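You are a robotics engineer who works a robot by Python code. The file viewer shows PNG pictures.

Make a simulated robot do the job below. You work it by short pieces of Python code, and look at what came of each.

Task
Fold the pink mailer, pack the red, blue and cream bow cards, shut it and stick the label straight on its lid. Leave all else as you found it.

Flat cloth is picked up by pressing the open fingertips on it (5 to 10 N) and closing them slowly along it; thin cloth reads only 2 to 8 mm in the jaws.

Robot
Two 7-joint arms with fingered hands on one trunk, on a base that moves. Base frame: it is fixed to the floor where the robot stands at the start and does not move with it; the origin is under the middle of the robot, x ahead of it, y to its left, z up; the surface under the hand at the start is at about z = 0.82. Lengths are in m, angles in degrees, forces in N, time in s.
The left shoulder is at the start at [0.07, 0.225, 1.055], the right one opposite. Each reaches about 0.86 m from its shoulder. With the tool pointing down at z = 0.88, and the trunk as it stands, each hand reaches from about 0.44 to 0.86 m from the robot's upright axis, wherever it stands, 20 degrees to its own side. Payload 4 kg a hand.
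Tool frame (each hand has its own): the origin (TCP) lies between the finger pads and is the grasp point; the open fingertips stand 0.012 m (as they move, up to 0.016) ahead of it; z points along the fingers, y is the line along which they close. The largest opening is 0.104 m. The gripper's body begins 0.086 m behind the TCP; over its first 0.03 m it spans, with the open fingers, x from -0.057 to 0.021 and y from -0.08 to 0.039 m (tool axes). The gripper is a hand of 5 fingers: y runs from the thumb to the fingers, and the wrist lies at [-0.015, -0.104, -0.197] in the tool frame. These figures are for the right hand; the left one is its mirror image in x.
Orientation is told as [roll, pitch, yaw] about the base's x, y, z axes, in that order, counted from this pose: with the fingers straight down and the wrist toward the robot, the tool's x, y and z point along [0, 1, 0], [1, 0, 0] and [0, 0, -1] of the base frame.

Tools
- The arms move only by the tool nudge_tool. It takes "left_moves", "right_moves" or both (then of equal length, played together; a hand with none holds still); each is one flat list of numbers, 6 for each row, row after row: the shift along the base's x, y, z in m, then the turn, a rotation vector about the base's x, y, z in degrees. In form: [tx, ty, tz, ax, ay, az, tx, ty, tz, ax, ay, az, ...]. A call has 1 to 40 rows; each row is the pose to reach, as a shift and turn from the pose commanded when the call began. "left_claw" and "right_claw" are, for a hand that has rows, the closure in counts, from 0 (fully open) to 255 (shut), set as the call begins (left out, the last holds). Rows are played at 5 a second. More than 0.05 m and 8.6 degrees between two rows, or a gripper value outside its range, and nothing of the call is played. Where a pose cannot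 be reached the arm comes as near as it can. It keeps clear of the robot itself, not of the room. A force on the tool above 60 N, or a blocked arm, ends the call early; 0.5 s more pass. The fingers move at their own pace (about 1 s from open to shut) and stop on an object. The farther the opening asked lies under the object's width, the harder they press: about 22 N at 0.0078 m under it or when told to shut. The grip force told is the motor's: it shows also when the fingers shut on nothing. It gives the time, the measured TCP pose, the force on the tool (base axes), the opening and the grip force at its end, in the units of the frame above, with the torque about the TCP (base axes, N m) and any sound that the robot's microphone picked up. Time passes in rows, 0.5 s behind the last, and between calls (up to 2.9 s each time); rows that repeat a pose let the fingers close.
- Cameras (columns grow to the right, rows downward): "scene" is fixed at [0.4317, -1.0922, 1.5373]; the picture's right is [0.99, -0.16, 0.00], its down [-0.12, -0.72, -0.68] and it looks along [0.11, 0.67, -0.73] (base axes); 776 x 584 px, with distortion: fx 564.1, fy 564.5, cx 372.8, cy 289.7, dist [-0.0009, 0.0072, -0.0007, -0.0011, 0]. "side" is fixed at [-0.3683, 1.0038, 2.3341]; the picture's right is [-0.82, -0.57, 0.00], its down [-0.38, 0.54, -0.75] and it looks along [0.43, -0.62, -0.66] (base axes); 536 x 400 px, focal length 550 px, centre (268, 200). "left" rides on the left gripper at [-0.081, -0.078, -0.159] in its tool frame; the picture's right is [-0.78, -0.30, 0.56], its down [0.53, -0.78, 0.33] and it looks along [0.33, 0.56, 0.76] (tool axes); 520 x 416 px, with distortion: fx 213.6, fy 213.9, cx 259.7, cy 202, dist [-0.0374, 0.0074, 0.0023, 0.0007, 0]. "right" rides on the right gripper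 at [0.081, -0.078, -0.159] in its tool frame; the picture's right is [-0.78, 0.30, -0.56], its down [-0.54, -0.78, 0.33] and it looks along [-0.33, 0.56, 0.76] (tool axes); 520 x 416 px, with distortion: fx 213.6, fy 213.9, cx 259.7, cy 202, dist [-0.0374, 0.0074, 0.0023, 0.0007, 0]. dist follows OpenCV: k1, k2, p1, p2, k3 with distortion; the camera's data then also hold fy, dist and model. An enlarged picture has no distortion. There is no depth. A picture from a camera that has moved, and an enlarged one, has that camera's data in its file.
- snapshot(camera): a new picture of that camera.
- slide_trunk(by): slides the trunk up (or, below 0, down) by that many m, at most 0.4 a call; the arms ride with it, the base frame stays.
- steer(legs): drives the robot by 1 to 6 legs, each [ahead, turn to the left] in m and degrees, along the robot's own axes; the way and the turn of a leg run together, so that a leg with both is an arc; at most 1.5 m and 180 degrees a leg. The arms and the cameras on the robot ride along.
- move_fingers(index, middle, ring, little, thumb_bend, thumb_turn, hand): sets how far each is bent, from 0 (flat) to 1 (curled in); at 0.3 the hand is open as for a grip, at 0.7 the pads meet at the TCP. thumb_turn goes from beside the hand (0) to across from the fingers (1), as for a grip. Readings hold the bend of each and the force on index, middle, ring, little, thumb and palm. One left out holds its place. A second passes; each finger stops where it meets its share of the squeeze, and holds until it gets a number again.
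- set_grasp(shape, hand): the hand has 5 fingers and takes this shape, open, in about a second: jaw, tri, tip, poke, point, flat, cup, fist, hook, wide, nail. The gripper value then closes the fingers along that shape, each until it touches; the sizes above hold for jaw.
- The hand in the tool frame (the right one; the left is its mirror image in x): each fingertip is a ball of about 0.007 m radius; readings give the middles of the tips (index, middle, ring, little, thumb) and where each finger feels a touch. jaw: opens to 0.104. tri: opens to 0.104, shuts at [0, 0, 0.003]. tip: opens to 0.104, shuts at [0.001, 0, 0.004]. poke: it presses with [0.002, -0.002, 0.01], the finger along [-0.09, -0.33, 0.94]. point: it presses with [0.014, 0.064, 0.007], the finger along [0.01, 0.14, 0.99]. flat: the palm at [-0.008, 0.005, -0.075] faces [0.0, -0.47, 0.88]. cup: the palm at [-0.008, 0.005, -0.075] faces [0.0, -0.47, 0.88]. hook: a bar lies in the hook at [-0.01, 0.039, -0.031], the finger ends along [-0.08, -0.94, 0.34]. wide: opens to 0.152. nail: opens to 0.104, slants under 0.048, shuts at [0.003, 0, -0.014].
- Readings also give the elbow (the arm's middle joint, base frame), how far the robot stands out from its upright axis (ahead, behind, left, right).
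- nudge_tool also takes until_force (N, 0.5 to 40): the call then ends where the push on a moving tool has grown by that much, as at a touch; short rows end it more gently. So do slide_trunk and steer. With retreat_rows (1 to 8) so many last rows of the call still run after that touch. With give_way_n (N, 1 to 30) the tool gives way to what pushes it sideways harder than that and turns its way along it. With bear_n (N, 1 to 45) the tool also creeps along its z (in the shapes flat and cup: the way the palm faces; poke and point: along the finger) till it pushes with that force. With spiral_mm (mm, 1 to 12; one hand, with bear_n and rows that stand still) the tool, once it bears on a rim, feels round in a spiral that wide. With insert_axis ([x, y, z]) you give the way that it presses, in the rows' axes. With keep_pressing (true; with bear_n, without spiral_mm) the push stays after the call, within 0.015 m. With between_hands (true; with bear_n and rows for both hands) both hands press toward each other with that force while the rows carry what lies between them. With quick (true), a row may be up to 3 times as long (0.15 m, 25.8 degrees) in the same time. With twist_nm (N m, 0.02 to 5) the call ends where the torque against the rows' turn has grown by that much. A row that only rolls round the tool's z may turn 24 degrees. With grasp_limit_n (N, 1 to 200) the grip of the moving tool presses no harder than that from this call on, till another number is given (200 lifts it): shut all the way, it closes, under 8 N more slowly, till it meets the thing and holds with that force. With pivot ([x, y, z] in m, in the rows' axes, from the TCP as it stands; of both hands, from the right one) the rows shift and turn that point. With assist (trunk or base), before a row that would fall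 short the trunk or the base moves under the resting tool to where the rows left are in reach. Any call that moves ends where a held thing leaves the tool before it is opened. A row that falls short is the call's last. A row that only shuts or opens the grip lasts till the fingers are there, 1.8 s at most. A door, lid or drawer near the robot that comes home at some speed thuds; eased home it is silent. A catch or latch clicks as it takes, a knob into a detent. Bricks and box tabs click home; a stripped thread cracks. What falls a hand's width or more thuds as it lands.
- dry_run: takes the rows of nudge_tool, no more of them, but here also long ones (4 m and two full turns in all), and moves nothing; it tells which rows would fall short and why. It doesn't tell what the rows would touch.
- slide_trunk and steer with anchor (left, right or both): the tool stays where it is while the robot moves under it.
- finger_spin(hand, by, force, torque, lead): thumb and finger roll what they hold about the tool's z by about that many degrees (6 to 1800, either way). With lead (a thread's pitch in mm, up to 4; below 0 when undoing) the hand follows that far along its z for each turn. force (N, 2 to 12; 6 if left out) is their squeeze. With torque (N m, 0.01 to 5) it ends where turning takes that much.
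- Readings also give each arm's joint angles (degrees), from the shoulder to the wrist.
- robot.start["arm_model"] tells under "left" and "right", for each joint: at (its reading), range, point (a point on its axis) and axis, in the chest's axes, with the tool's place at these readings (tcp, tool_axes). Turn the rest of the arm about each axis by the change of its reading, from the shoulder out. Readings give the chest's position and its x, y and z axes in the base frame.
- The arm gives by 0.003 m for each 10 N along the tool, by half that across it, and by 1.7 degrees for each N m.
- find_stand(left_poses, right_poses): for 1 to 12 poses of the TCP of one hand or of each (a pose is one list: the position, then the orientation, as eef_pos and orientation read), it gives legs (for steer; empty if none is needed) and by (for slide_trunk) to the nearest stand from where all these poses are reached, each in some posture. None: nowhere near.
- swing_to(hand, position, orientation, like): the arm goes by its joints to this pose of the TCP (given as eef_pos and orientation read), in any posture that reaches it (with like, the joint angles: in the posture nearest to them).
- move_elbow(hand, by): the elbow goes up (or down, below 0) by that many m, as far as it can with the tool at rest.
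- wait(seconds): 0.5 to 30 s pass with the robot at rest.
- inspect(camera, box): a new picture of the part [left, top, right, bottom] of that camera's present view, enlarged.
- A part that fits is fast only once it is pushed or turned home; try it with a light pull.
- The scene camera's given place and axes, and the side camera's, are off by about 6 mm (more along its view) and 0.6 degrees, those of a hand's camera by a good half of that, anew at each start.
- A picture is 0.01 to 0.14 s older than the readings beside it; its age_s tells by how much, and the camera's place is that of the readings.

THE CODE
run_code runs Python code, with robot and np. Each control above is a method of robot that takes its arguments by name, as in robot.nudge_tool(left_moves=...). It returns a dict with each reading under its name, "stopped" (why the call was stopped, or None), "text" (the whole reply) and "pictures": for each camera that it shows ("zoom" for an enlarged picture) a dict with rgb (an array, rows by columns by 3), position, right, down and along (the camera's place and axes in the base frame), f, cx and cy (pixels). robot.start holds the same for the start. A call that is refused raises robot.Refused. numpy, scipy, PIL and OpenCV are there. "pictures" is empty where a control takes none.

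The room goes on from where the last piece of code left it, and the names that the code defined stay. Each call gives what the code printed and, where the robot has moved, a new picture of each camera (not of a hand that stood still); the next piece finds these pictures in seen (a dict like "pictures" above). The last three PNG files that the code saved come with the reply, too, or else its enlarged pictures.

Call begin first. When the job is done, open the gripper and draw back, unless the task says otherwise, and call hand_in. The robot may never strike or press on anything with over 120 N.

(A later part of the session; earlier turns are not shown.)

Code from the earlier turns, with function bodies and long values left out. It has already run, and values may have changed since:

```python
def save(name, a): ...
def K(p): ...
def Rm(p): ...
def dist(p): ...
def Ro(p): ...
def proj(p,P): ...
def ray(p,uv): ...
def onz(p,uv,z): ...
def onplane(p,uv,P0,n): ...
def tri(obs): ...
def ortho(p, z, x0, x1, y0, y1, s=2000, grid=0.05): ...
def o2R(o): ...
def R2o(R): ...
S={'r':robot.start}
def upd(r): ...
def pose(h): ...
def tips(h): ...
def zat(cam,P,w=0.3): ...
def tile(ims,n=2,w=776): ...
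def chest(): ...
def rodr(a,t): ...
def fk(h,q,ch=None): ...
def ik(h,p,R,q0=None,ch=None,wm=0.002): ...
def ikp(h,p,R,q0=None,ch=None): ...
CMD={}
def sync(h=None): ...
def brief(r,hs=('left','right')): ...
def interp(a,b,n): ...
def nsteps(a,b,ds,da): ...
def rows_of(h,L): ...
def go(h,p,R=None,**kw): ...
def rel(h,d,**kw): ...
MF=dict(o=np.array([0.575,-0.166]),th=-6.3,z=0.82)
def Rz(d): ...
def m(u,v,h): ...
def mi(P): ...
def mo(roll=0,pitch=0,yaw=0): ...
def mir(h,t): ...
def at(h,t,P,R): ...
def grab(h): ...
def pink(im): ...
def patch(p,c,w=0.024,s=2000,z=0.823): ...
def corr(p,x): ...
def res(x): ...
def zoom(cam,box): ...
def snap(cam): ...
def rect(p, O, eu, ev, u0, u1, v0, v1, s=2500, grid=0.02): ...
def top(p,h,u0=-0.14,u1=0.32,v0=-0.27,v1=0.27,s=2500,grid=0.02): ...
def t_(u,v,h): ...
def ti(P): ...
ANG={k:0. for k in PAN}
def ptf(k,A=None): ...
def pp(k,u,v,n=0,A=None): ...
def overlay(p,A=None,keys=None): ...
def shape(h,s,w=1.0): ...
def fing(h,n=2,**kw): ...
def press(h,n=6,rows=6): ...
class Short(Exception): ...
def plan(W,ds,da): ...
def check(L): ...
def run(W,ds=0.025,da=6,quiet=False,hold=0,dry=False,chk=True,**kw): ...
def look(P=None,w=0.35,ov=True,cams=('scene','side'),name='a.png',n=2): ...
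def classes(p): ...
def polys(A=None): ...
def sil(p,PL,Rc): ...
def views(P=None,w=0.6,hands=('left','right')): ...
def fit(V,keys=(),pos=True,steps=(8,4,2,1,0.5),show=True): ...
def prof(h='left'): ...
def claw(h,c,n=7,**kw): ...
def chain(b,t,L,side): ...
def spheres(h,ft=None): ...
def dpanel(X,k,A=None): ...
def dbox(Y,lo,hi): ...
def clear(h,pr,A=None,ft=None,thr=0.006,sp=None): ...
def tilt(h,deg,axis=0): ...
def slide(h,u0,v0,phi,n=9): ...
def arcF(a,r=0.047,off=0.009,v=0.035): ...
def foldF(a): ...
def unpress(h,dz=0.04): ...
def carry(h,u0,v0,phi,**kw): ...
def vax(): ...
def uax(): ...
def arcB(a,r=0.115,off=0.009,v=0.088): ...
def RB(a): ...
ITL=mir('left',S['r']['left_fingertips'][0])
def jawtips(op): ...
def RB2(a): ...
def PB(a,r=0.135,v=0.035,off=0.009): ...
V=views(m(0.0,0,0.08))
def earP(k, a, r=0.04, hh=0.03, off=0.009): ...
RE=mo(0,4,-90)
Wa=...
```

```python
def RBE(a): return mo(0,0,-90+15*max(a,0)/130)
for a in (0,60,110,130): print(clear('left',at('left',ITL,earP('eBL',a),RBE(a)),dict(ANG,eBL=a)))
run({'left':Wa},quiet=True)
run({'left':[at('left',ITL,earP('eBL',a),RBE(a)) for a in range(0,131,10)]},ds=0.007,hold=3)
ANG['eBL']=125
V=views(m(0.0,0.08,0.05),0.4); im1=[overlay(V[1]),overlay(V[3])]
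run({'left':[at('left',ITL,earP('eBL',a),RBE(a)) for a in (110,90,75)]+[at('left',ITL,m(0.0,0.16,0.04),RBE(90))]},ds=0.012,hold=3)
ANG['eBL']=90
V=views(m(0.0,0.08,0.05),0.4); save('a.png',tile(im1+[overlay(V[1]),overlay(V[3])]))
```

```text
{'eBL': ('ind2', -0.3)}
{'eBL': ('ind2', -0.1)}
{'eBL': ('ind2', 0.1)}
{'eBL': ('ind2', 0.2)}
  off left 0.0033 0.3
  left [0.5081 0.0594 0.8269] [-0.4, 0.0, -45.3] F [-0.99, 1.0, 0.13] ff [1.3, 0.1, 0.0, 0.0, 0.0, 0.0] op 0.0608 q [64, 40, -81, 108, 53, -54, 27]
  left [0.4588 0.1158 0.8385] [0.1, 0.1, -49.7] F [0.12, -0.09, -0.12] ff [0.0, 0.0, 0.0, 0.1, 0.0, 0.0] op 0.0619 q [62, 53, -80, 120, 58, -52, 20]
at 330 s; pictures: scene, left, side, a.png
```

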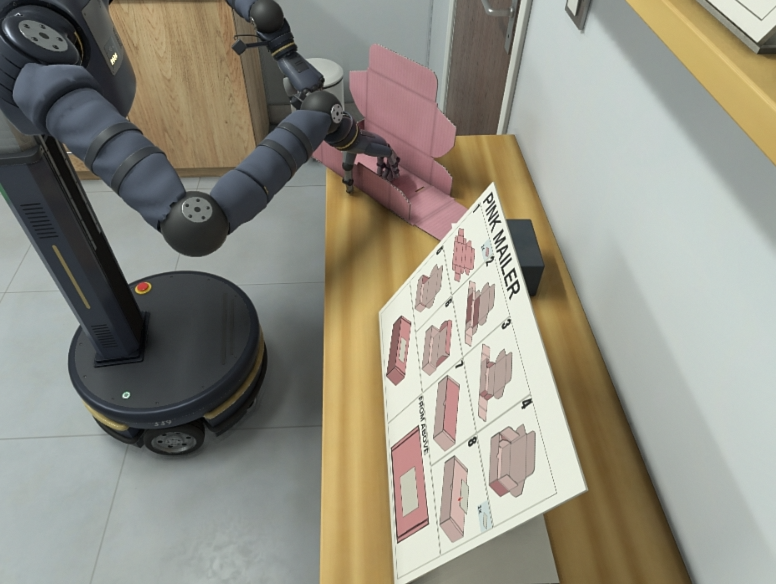

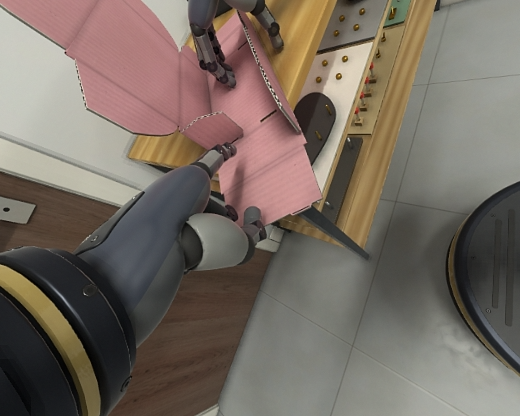

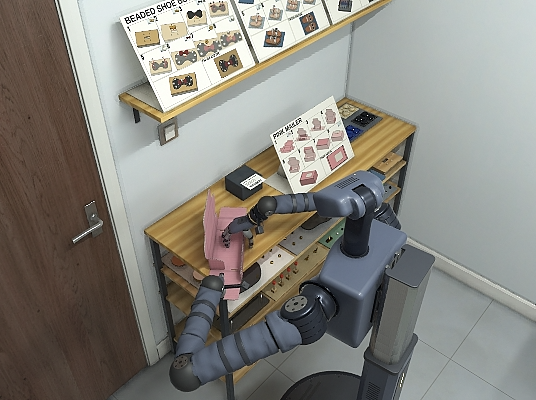

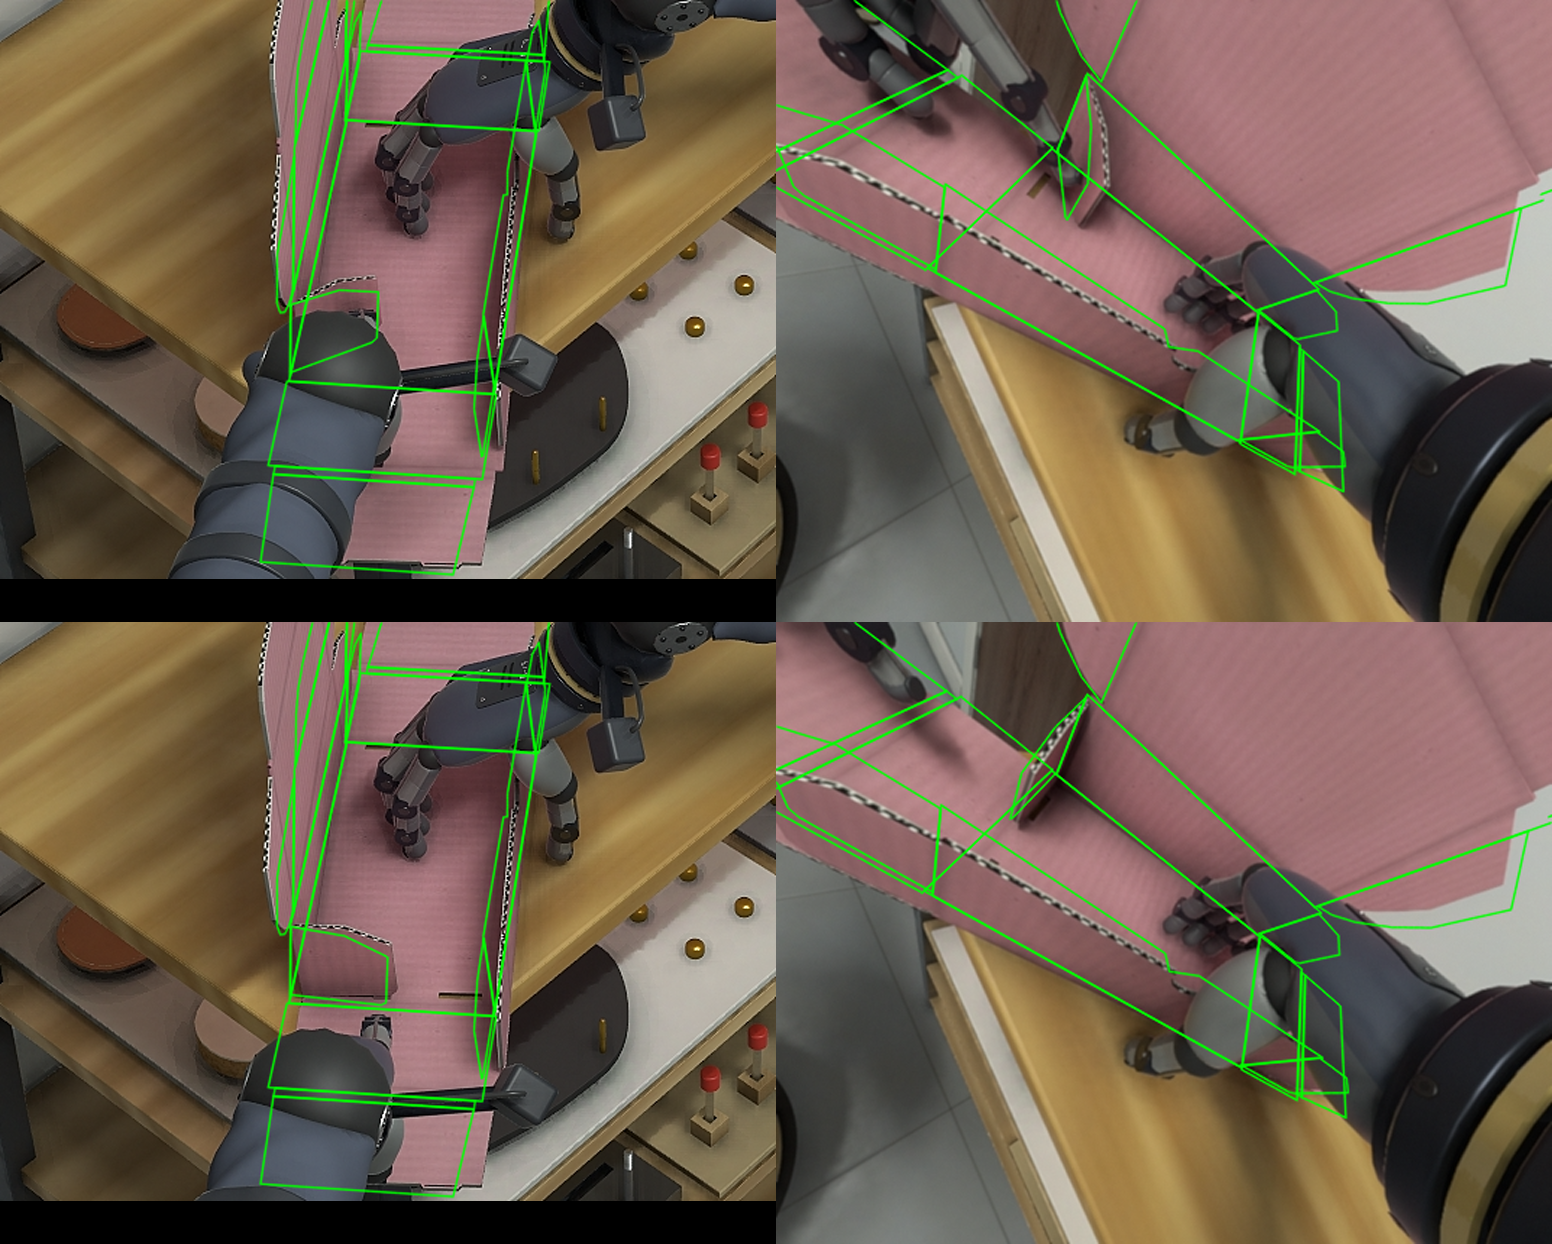

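```python
V=views(m(0.0,0.0,0.08),0.6); MF['th']+=3; ANG['B']=88; ANG['F']=91; fit(V,['B','F'],steps=(4,2,1,0.5)); brief(S['r'])
```

```text
pose [ 0.5933 -0.1044] 33.3 table uv [0.0146 0.0659] {'F': 93, 'B': 88, 'eBL': 90}
  left [0.4588 0.1158 0.8385] [0.1, 0.1, -49.7] F [0.12, -0.09, -0.12] ff [0.0, 0.0, 0.0, 0.1, 0.0, 0.0] op 0.0619 q [62, 53, -80, 120, 58, -52, 20]
  right [ 0.5698 -0.1386  0.8342] [-0.6, -0.8, 30.2] F [2.01, -0.33, 17.29] ff [0.2, 17.1, 0.0, 0.0, 0.0, 0.0] op 0.0713 q [51, 42, -60, 102, 48, -62, 24]
at 330 s; pictures: a.png
```

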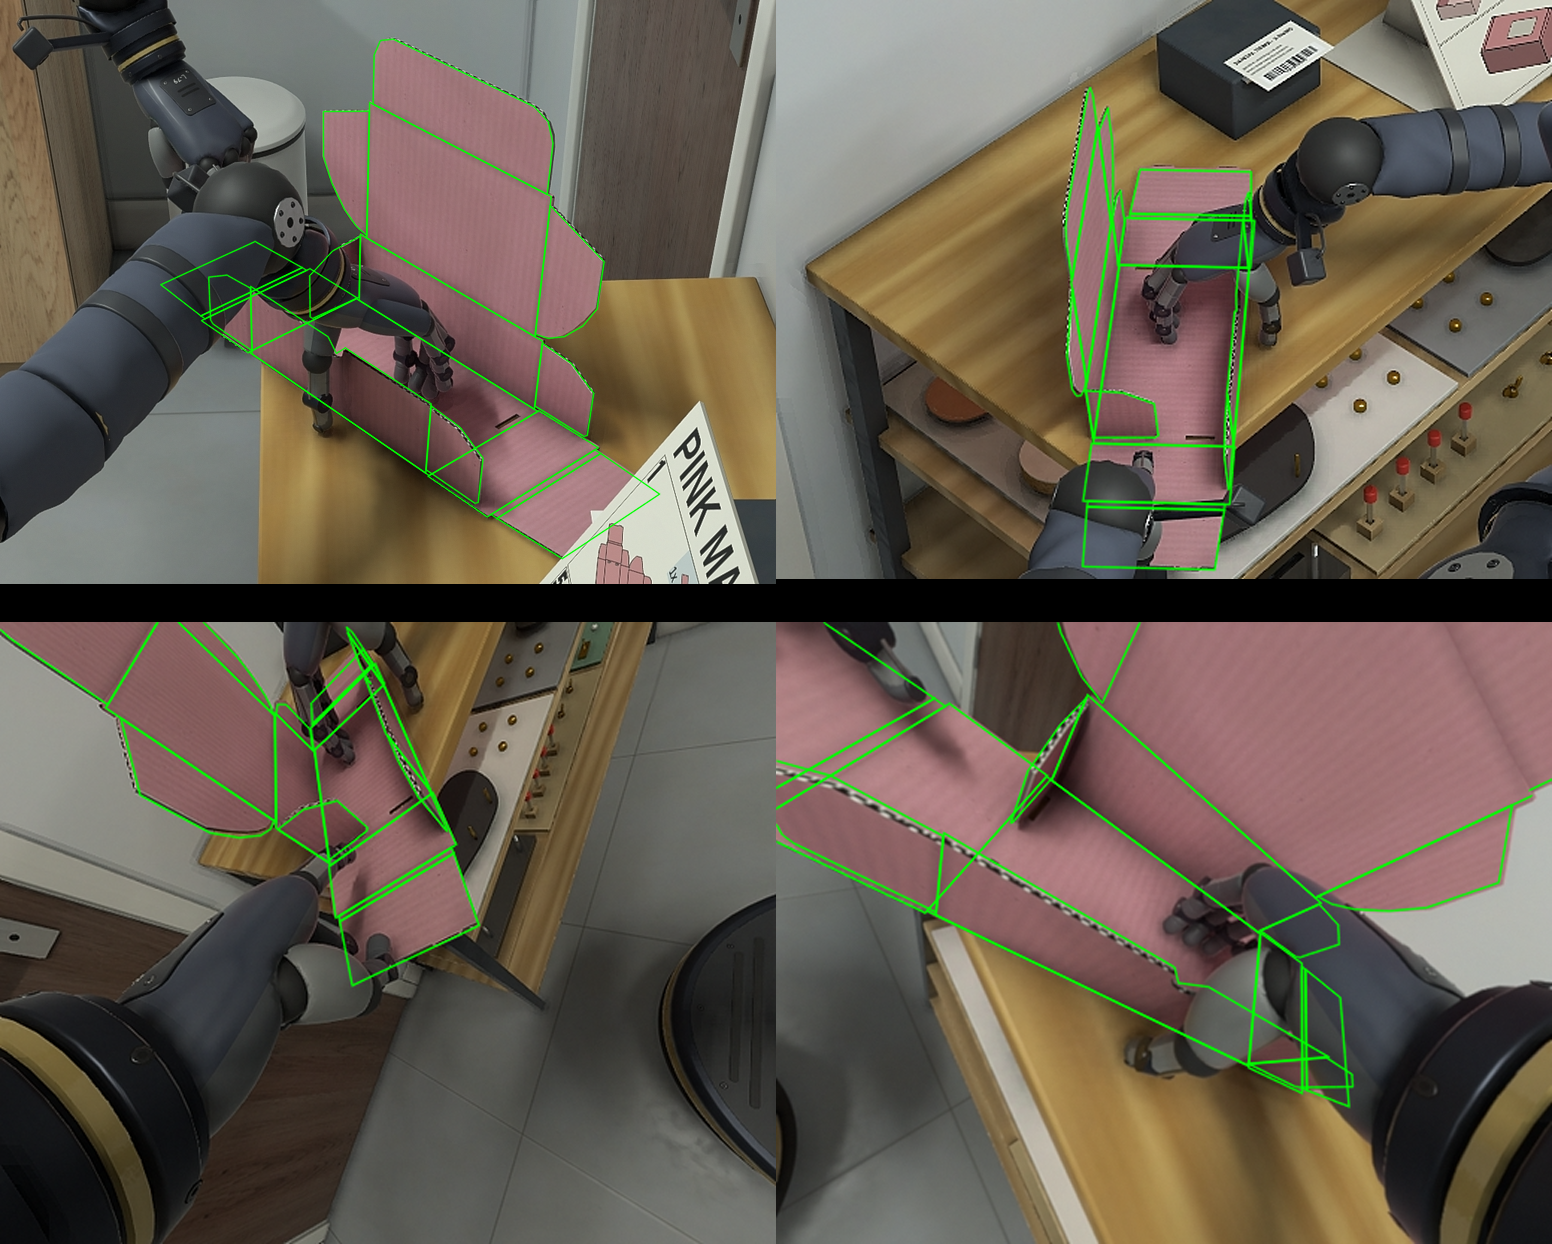

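```python
ANG['eBL']=92
RE=mo(0,0,-90)
Wa=[at('left',ITL,m(-0.01,0.182,0.04),RE),at('left',ITL,m(-0.08,0.182,0.035),RE),at('left',ITL,earP('eFL',-15),RE)]
for w in plan({'left':Wa},0.03,8)['left']: print(clear('left',w),end=' ')
Wb=[at('left',ITL,earP('eFL',a),RE) for a in list(range(0,121,10))+[128]]
print(clear('left',Wb[-1],dict(ANG,eFL=128)))
if run({'left':Wa+Wb},dry=True):
    run({'left':Wa},quiet=True)
    run({'left':Wb},ds=0.007,hold=3)
    ANG['eFL']=125
    V=views(m(0.0,0.08,0.05),0.4); im1=[overlay(V[1]),overlay(V[3])]
    run({'left':[at('left',ITL,earP('eFL',a),RE) for a in (110,90,75)]+[at('left',ITL,m(-0.02,0.16,0.05),RE),at('left',ITL,m(0.0,0.17,0.09),RE)]},ds=0.012,hold=3)
    ANG['eFL']=90
    V=views(m(0.0,0.0,0.08),0.6); fit(V,['B','F'],steps=(2,1,0.5))
    save('b.png',tile(im1+[zat('side',m(0,0.1,0.03),0.25),zoom('left',[180,60,440,268])]))
```

```text
{} {} {} {} {} {} {'eFL': ('ind2', -0.2)}
dry: ok 21
  off left 0.0034 1.3
  left [0.482  0.0451 0.8271] [-0.1, -1.2, -57.1] F [-8.65, 9.03, 4.78] ff [16.4, 0.0, 0.0, 0.1, 0.0, 0.0] op 0.0546 q [65, 41, -83, 110, 60, -50, 15]
  left [0.4567 0.1247 0.886 ] [-0.1, -0.1, -56.6] F [0.02, -0.01, -0.09] ff [0.1, 0.1, 0.0, 0.0, 0.1, 0.1] op 0.0619 q [70, 56, -80, 121, 72, -53, 9]
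pose [ 0.6163 -0.1159] 20.5 table uv [0.0388 0.057 ] {'F': 129, 'B': 88, 'eFL': 90, 'eBL': 92}
at 342 s; pictures: scene, left, side, a.png, b.png
```

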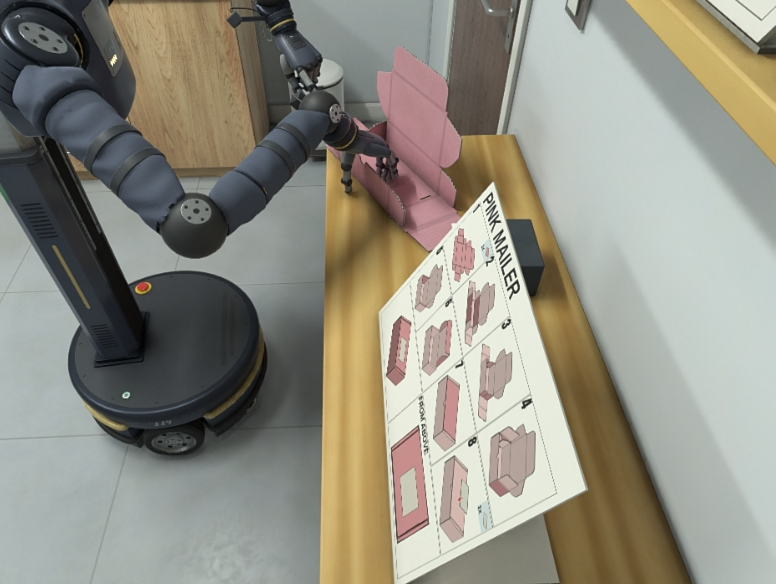

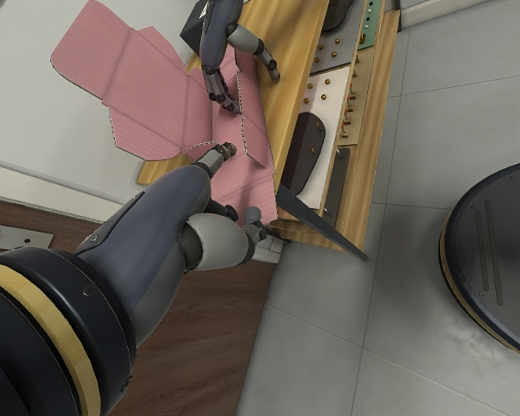

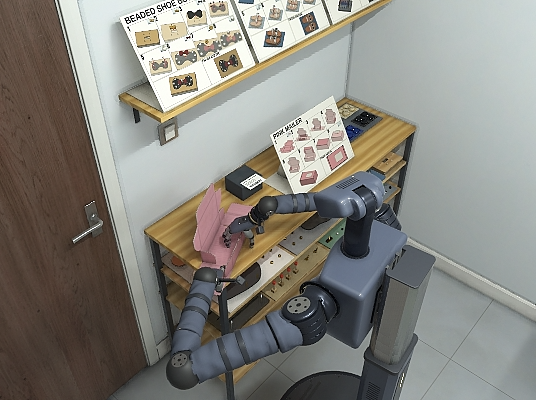

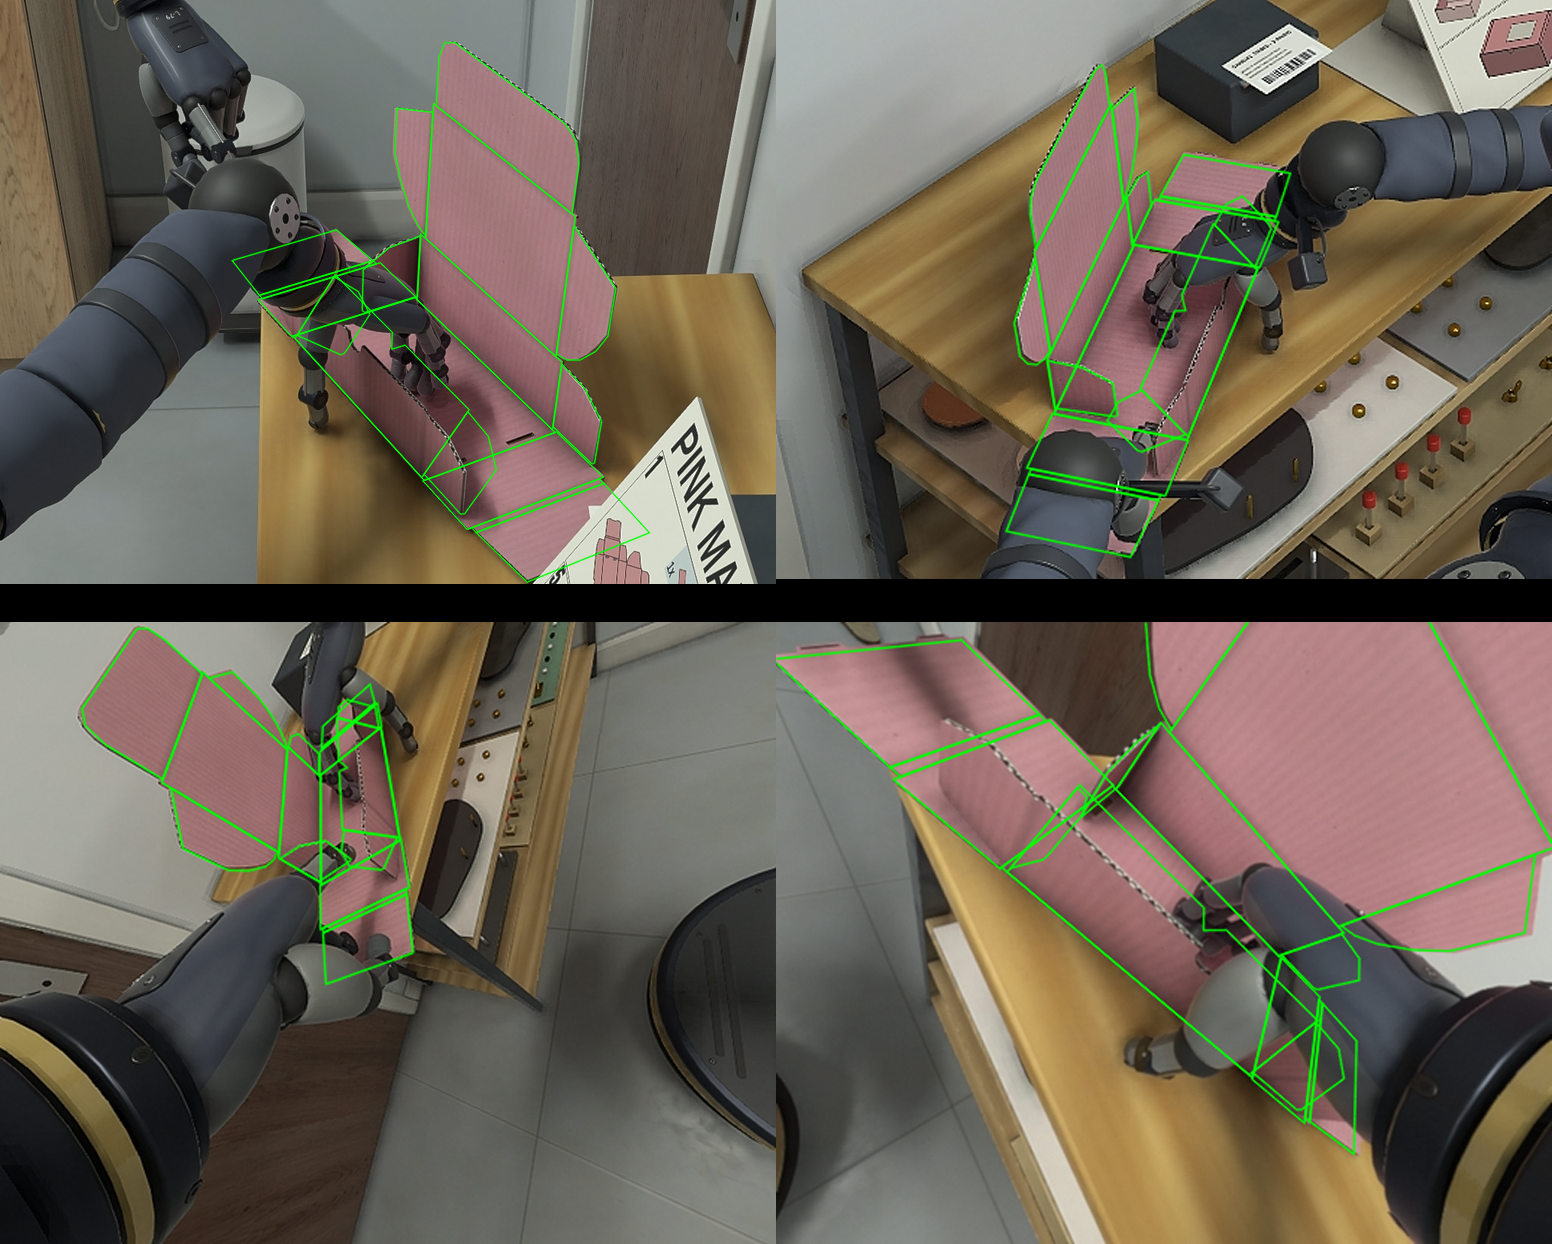

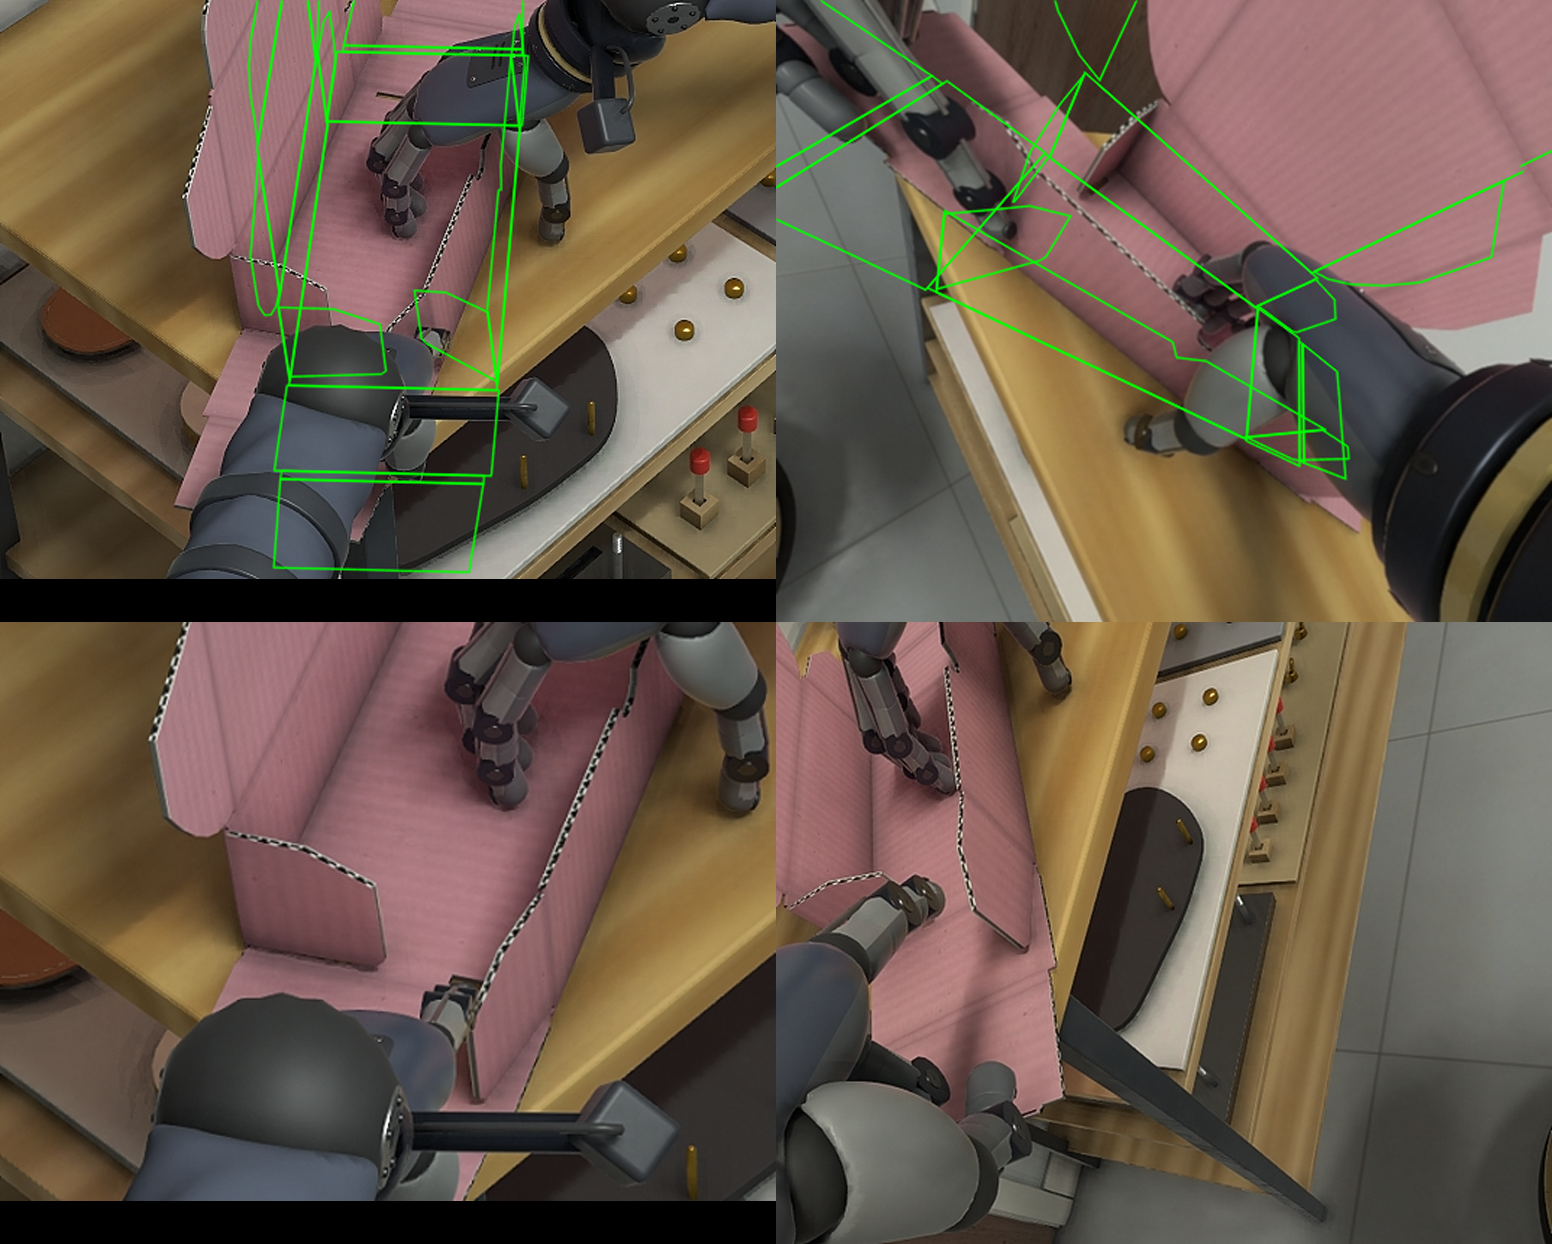

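```python
unpress('right',0.10)
go('left',CMD['left'][0]+[-0.01,0.03,0.04],None,quiet=True)
ANG['eFL']=8; ANG['F']=103
V=views(m(0.0,0.0,0.08),0.6); fit(V,['B'],steps=(2,1,0.5),show=False)
save('a.png',tile([overlay(p) for p in V]))
z=zat('side',m(-0.04,0.1,0.03),0.25); z2=zat('scene',m(-0.04,-0.1,0.03),0.22)
save('b.png',tile([overlay(z,keys=['F','eFL','base']),overlay(z2,keys=['F','eFR','base']),z,z2]))
```

```text
pose [ 0.6173 -0.1164] 20.5 table uv [0.0398 0.0566] {'F': 103, 'B': 88, 'eFL': 8, 'eBL': 92}
at 345 s; pictures: scene, right, left, side, a.png, b.png
```

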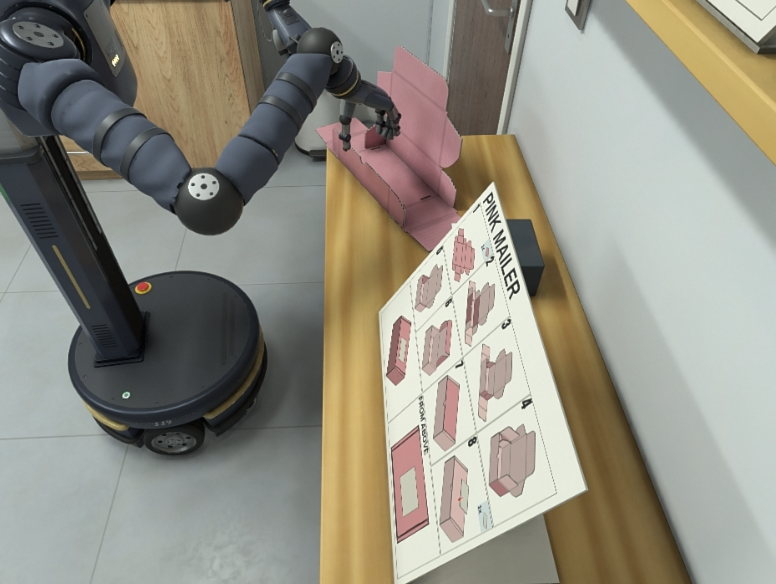

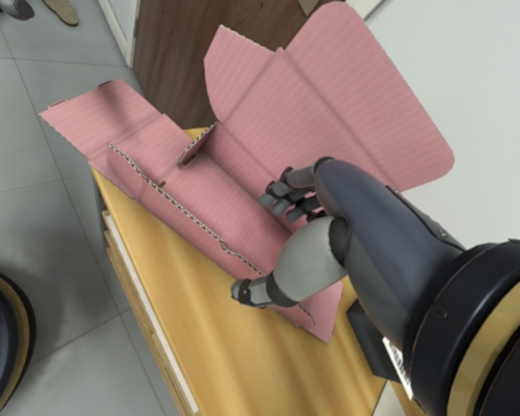

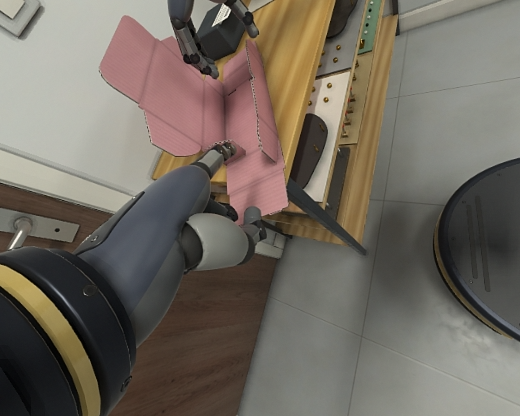

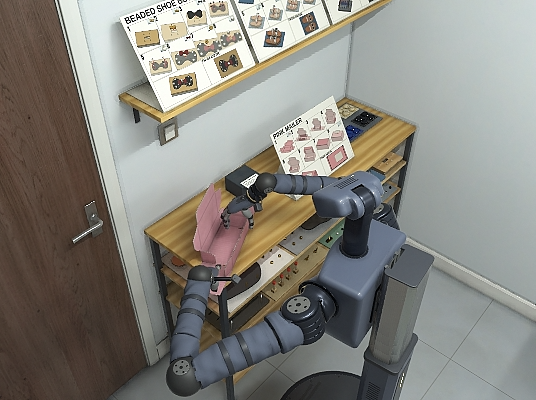

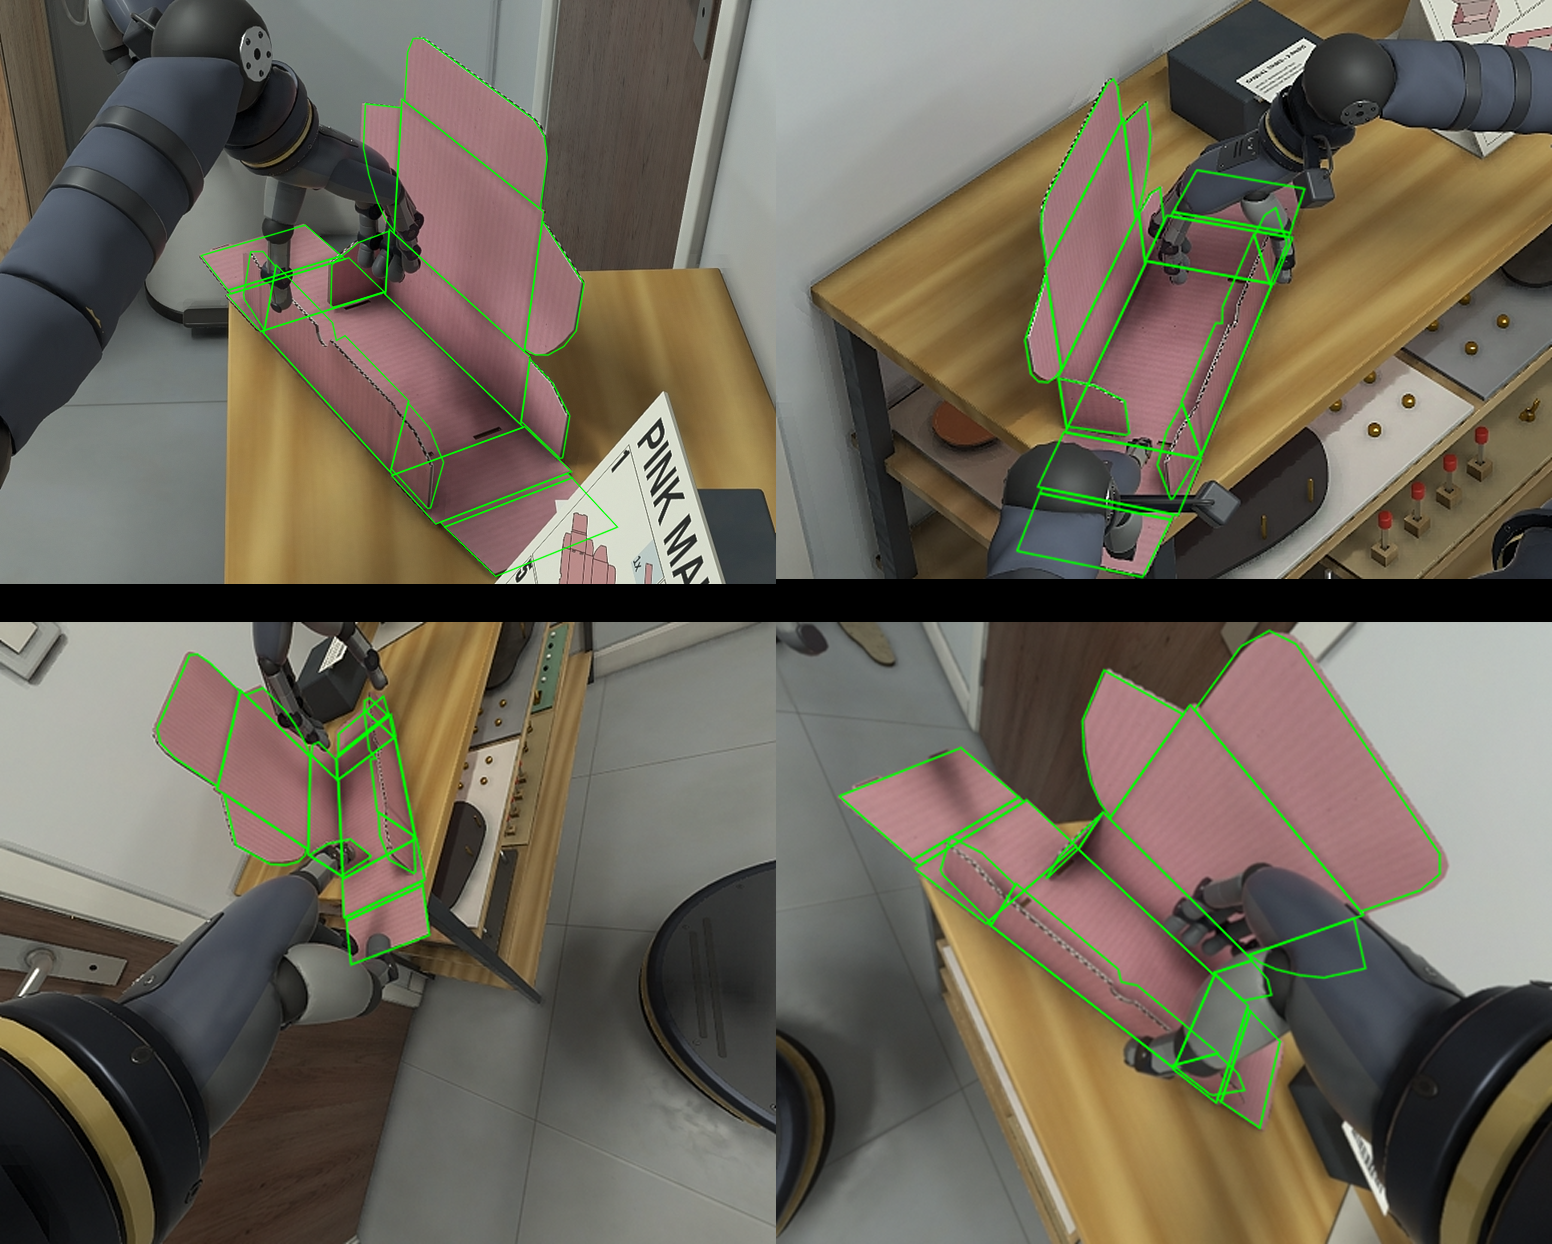

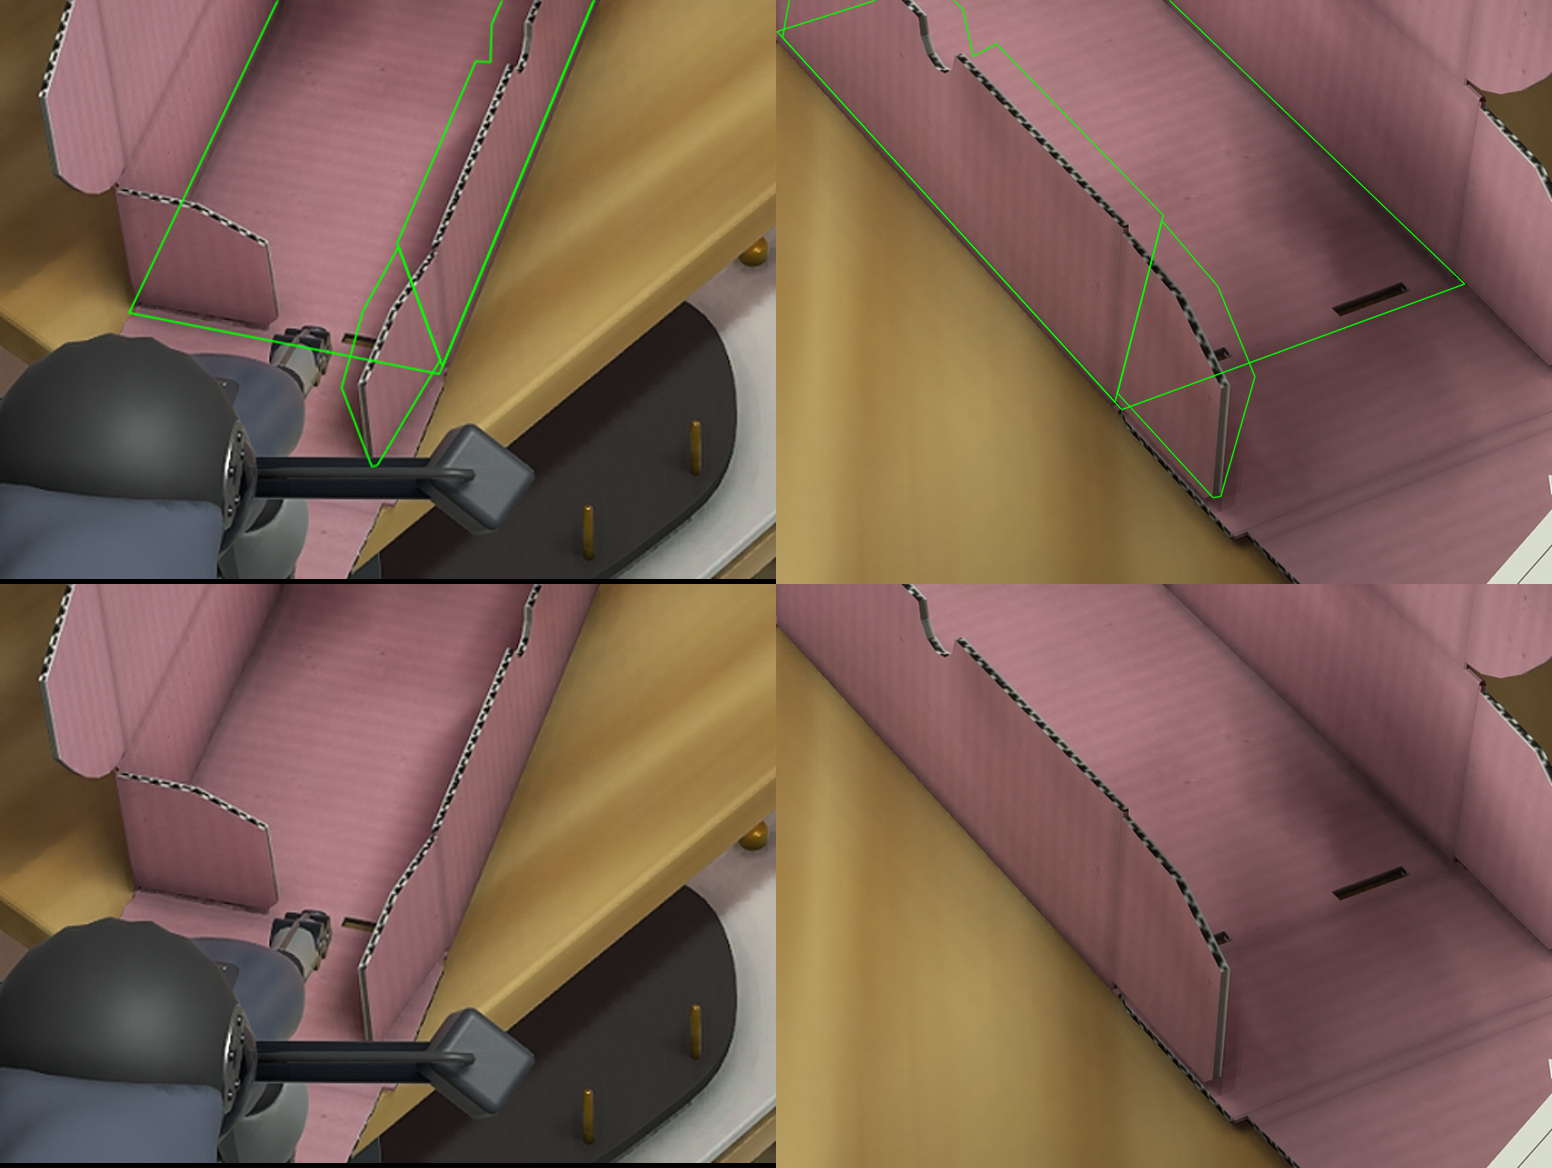

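```python
ANG['F']=92; ANG['eFL']=12
for u in (-0.012,-0.016,-0.02,-0.024):
    print(u,[clear('right',(m(u,0.022,0.0145),mo(0,-0.3,0)),dict(ANG,F=f),ft=jawtips(0.05)).get('F') for f in (92,86)])
go('right',m(-0.008,0.022,0.10),mo(0,-0.3,0),quiet=True,right_claw=135,hold=3)
go('right',m(-0.008,0.022,0.024),mo(0,-0.3,0),quiet=True,ds=0.012,hold=2)
print(clear('right',pose('right')))
rel('right',[0,0,-0.02],ds=0.003,until_force=2.0,quiet=True); print(mi(tips('right')))
z=zoom('right',[100,120,400,360]); save('a.png',tile([z,overlay(z)]))
```

```text
-0.012 [('thumb0', -4.1), ('thumb0', 2.4)]
-0.016 [('thumb0', -8.1), ('thumb0', -1.6)]
-0.02 [('thumb0', -12.0), ('thumb0', -5.6)]
-0.024 [('thumb2', -9.9), ('thumb1', -9.5)]
{'F': ('thumb1', 3.5), 'B': ('mid0', 5.4), 'lid': ('mid0', 5.9)}
STOPPED: stopped in row 5 (right hand): the force on the tool changed by as much as was asked; the commanded pose now lies on the row's line, as far along as the tool got
  right [ 0.6021 -0.098   0.8356] [0.4, -0.4, 20.3] F [0.6, -0.4, 0.2] ff [0.1, 0.0, 0.0, 0.1, 0.0, 0.0] op 0.0485 q [54, 32, -61, 95, 40, -68, 35]
[[ 0.0233  0.0281  0.0123]
 [ 0.0248  0.0121  0.0126]
 [ 0.024  -0.0047  0.0151]
 [ 0.0258 -0.0194  0.028 ]
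 [-0.0392  0.0224  0.0118]]
at 350 s; pictures: scene, right, side, a.png
```

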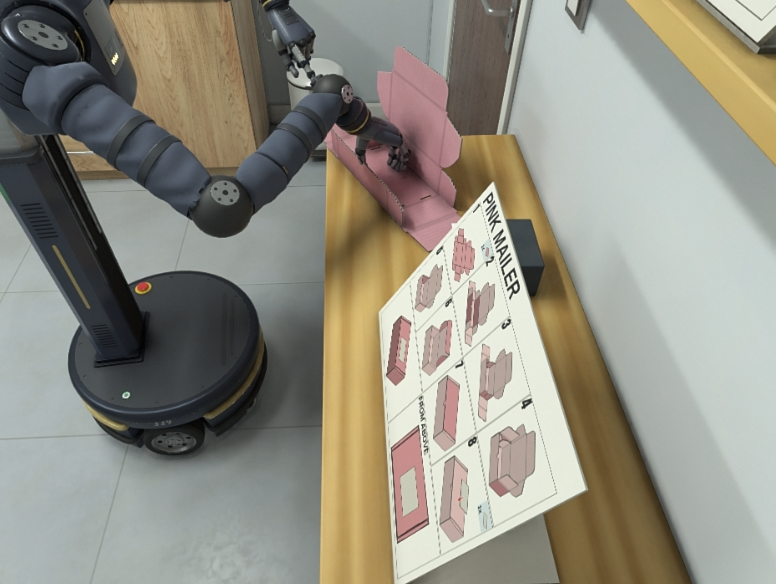

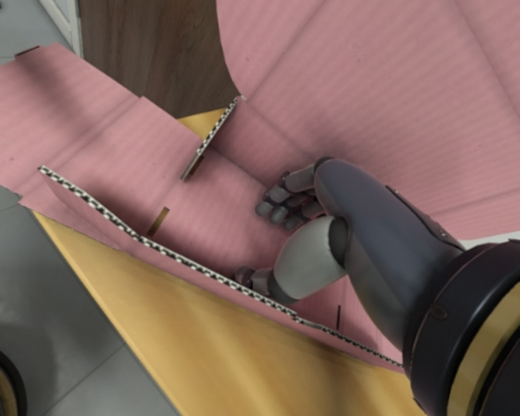

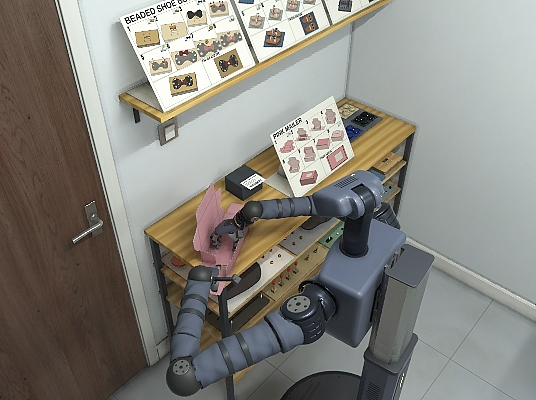

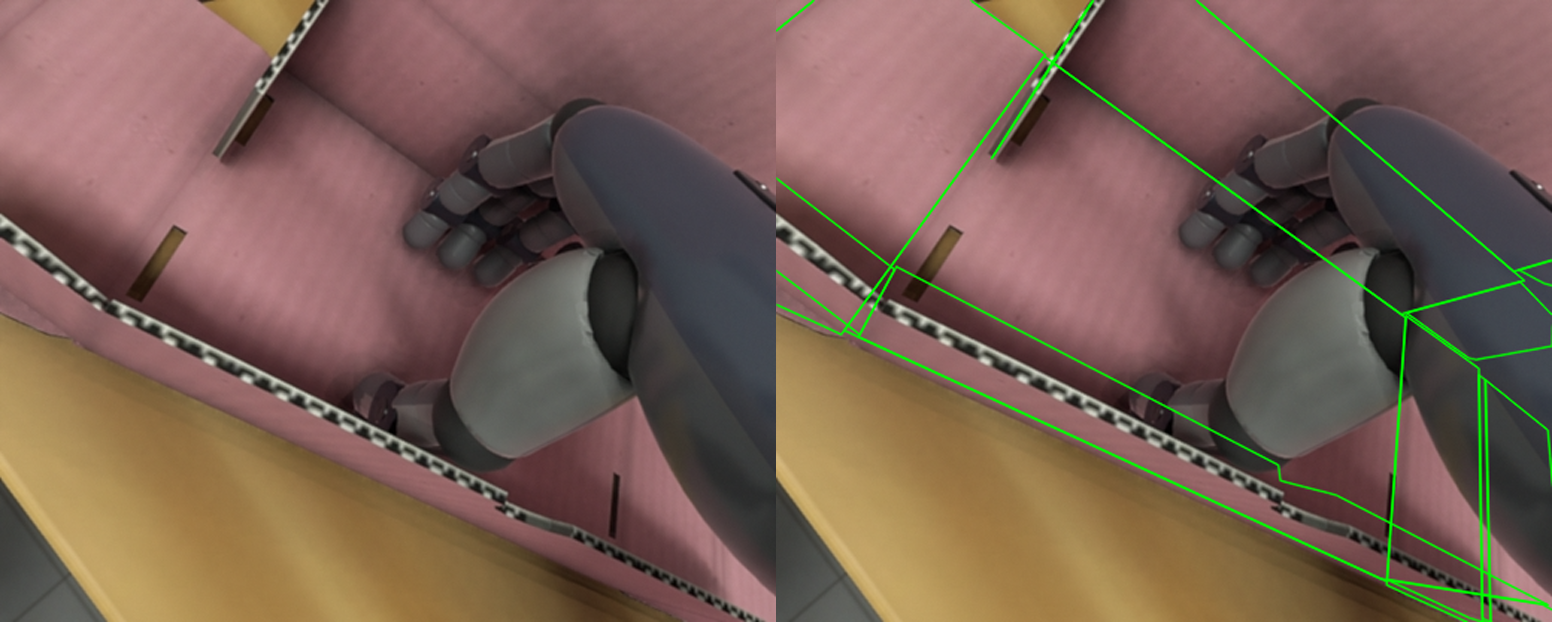

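```python
go('right',m(-0.012,0.022,0.0175),mo(0,-0.3,0),quiet=True,hold=1)
rel('right',[0,0,-0.01],ds=0.002,until_force=2.0,quiet=True); press('right',22,8); print(mi(tips('right')))
ANG['F']=87
V=views(m(0.0,0.0,0.08),0.6); fit(V,['B'],steps=(1,0.5),show=False)
RE=mo(0,3,-90)
eP=lambda a: earP('eFL',a,r=0.042,hh=0.024)
Wa=[at('left',ITL,m(-0.085,0.185,0.10),RE),at('left',ITL,m(-0.082,0.16,0.04),RE),at('left',ITL,eP(-5),RE)]
for w in plan({'left':Wa},0.03,8)['left']: print(clear('left',w),end=' ')
run({'left':Wa},quiet=True)
run({'left':[at('left',ITL,eP(a),RE) for a in (10,20,30,40,50)]},ds=0.005,hold=3); brief(S['r'],['right'])
ANG['eFL']=45
z=zoom('right',[0,60,400,380]); save('a.png',tile([z,overlay(z)]))
```

```text
STOPPED: stopped in row 4 (right hand): the force on the tool changed by as much as was asked; the commanded pose now lies on the row's line, as far along as the tool got
  right [ 0.5985 -0.0996  0.8361] [-0.2, 0.1, 20.8] F [-0.5, 0.4, -0.1] ff [0.0, 0.0, 0.0, 0.0, 0.6, 0.0] op 0.0499 q [54, 32, -62, 96, 40, -68, 35]
  right [ 0.5975 -0.0978  0.8341] [-0.1, -0.1, 20.8] F [-0.11, -1.55, 18.55] ff [2.0, 0.0, 0.1, 0.0, 19.6, 0.0] op 0.0497 q [54, 32, -61, 95, 40, -68, 35]
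[[ 0.0196  0.0315  0.01  ]
 [ 0.0206  0.0141  0.011 ]
 [ 0.02   -0.0027  0.0137]
 [ 0.022  -0.0172  0.0267]
 [-0.0449  0.0233  0.0111]]
pose [ 0.6143 -0.1174] 21.1 table uv [0.0369 0.0553] {'F': 87, 'B': 88, 'eFL': 12, 'eBL': 92}
{} {} {} {} {} {}   left [0.5079 0.0946 0.8286] [0.3, 3.0, -69.3] F [-1.38, -0.11, -0.49] ff [1.3, 0.0, 0.1, 0.0, 0.0, 0.0] op 0.0617 q [67, 43, -82, 100, 81, -53, -16]
  right [ 0.5984 -0.1     0.8352] [-0.1, -0.2, 20.9] F [-0.43, -3.33, 21.88] ff [3.2, 0.3, 0.0, 0.1, 18.9, 0.1] op 0.0487 q [54, 32, -61, 95, 40, -68, 34]
at 360 s; pictures: scene, right, left, side, a.png
```

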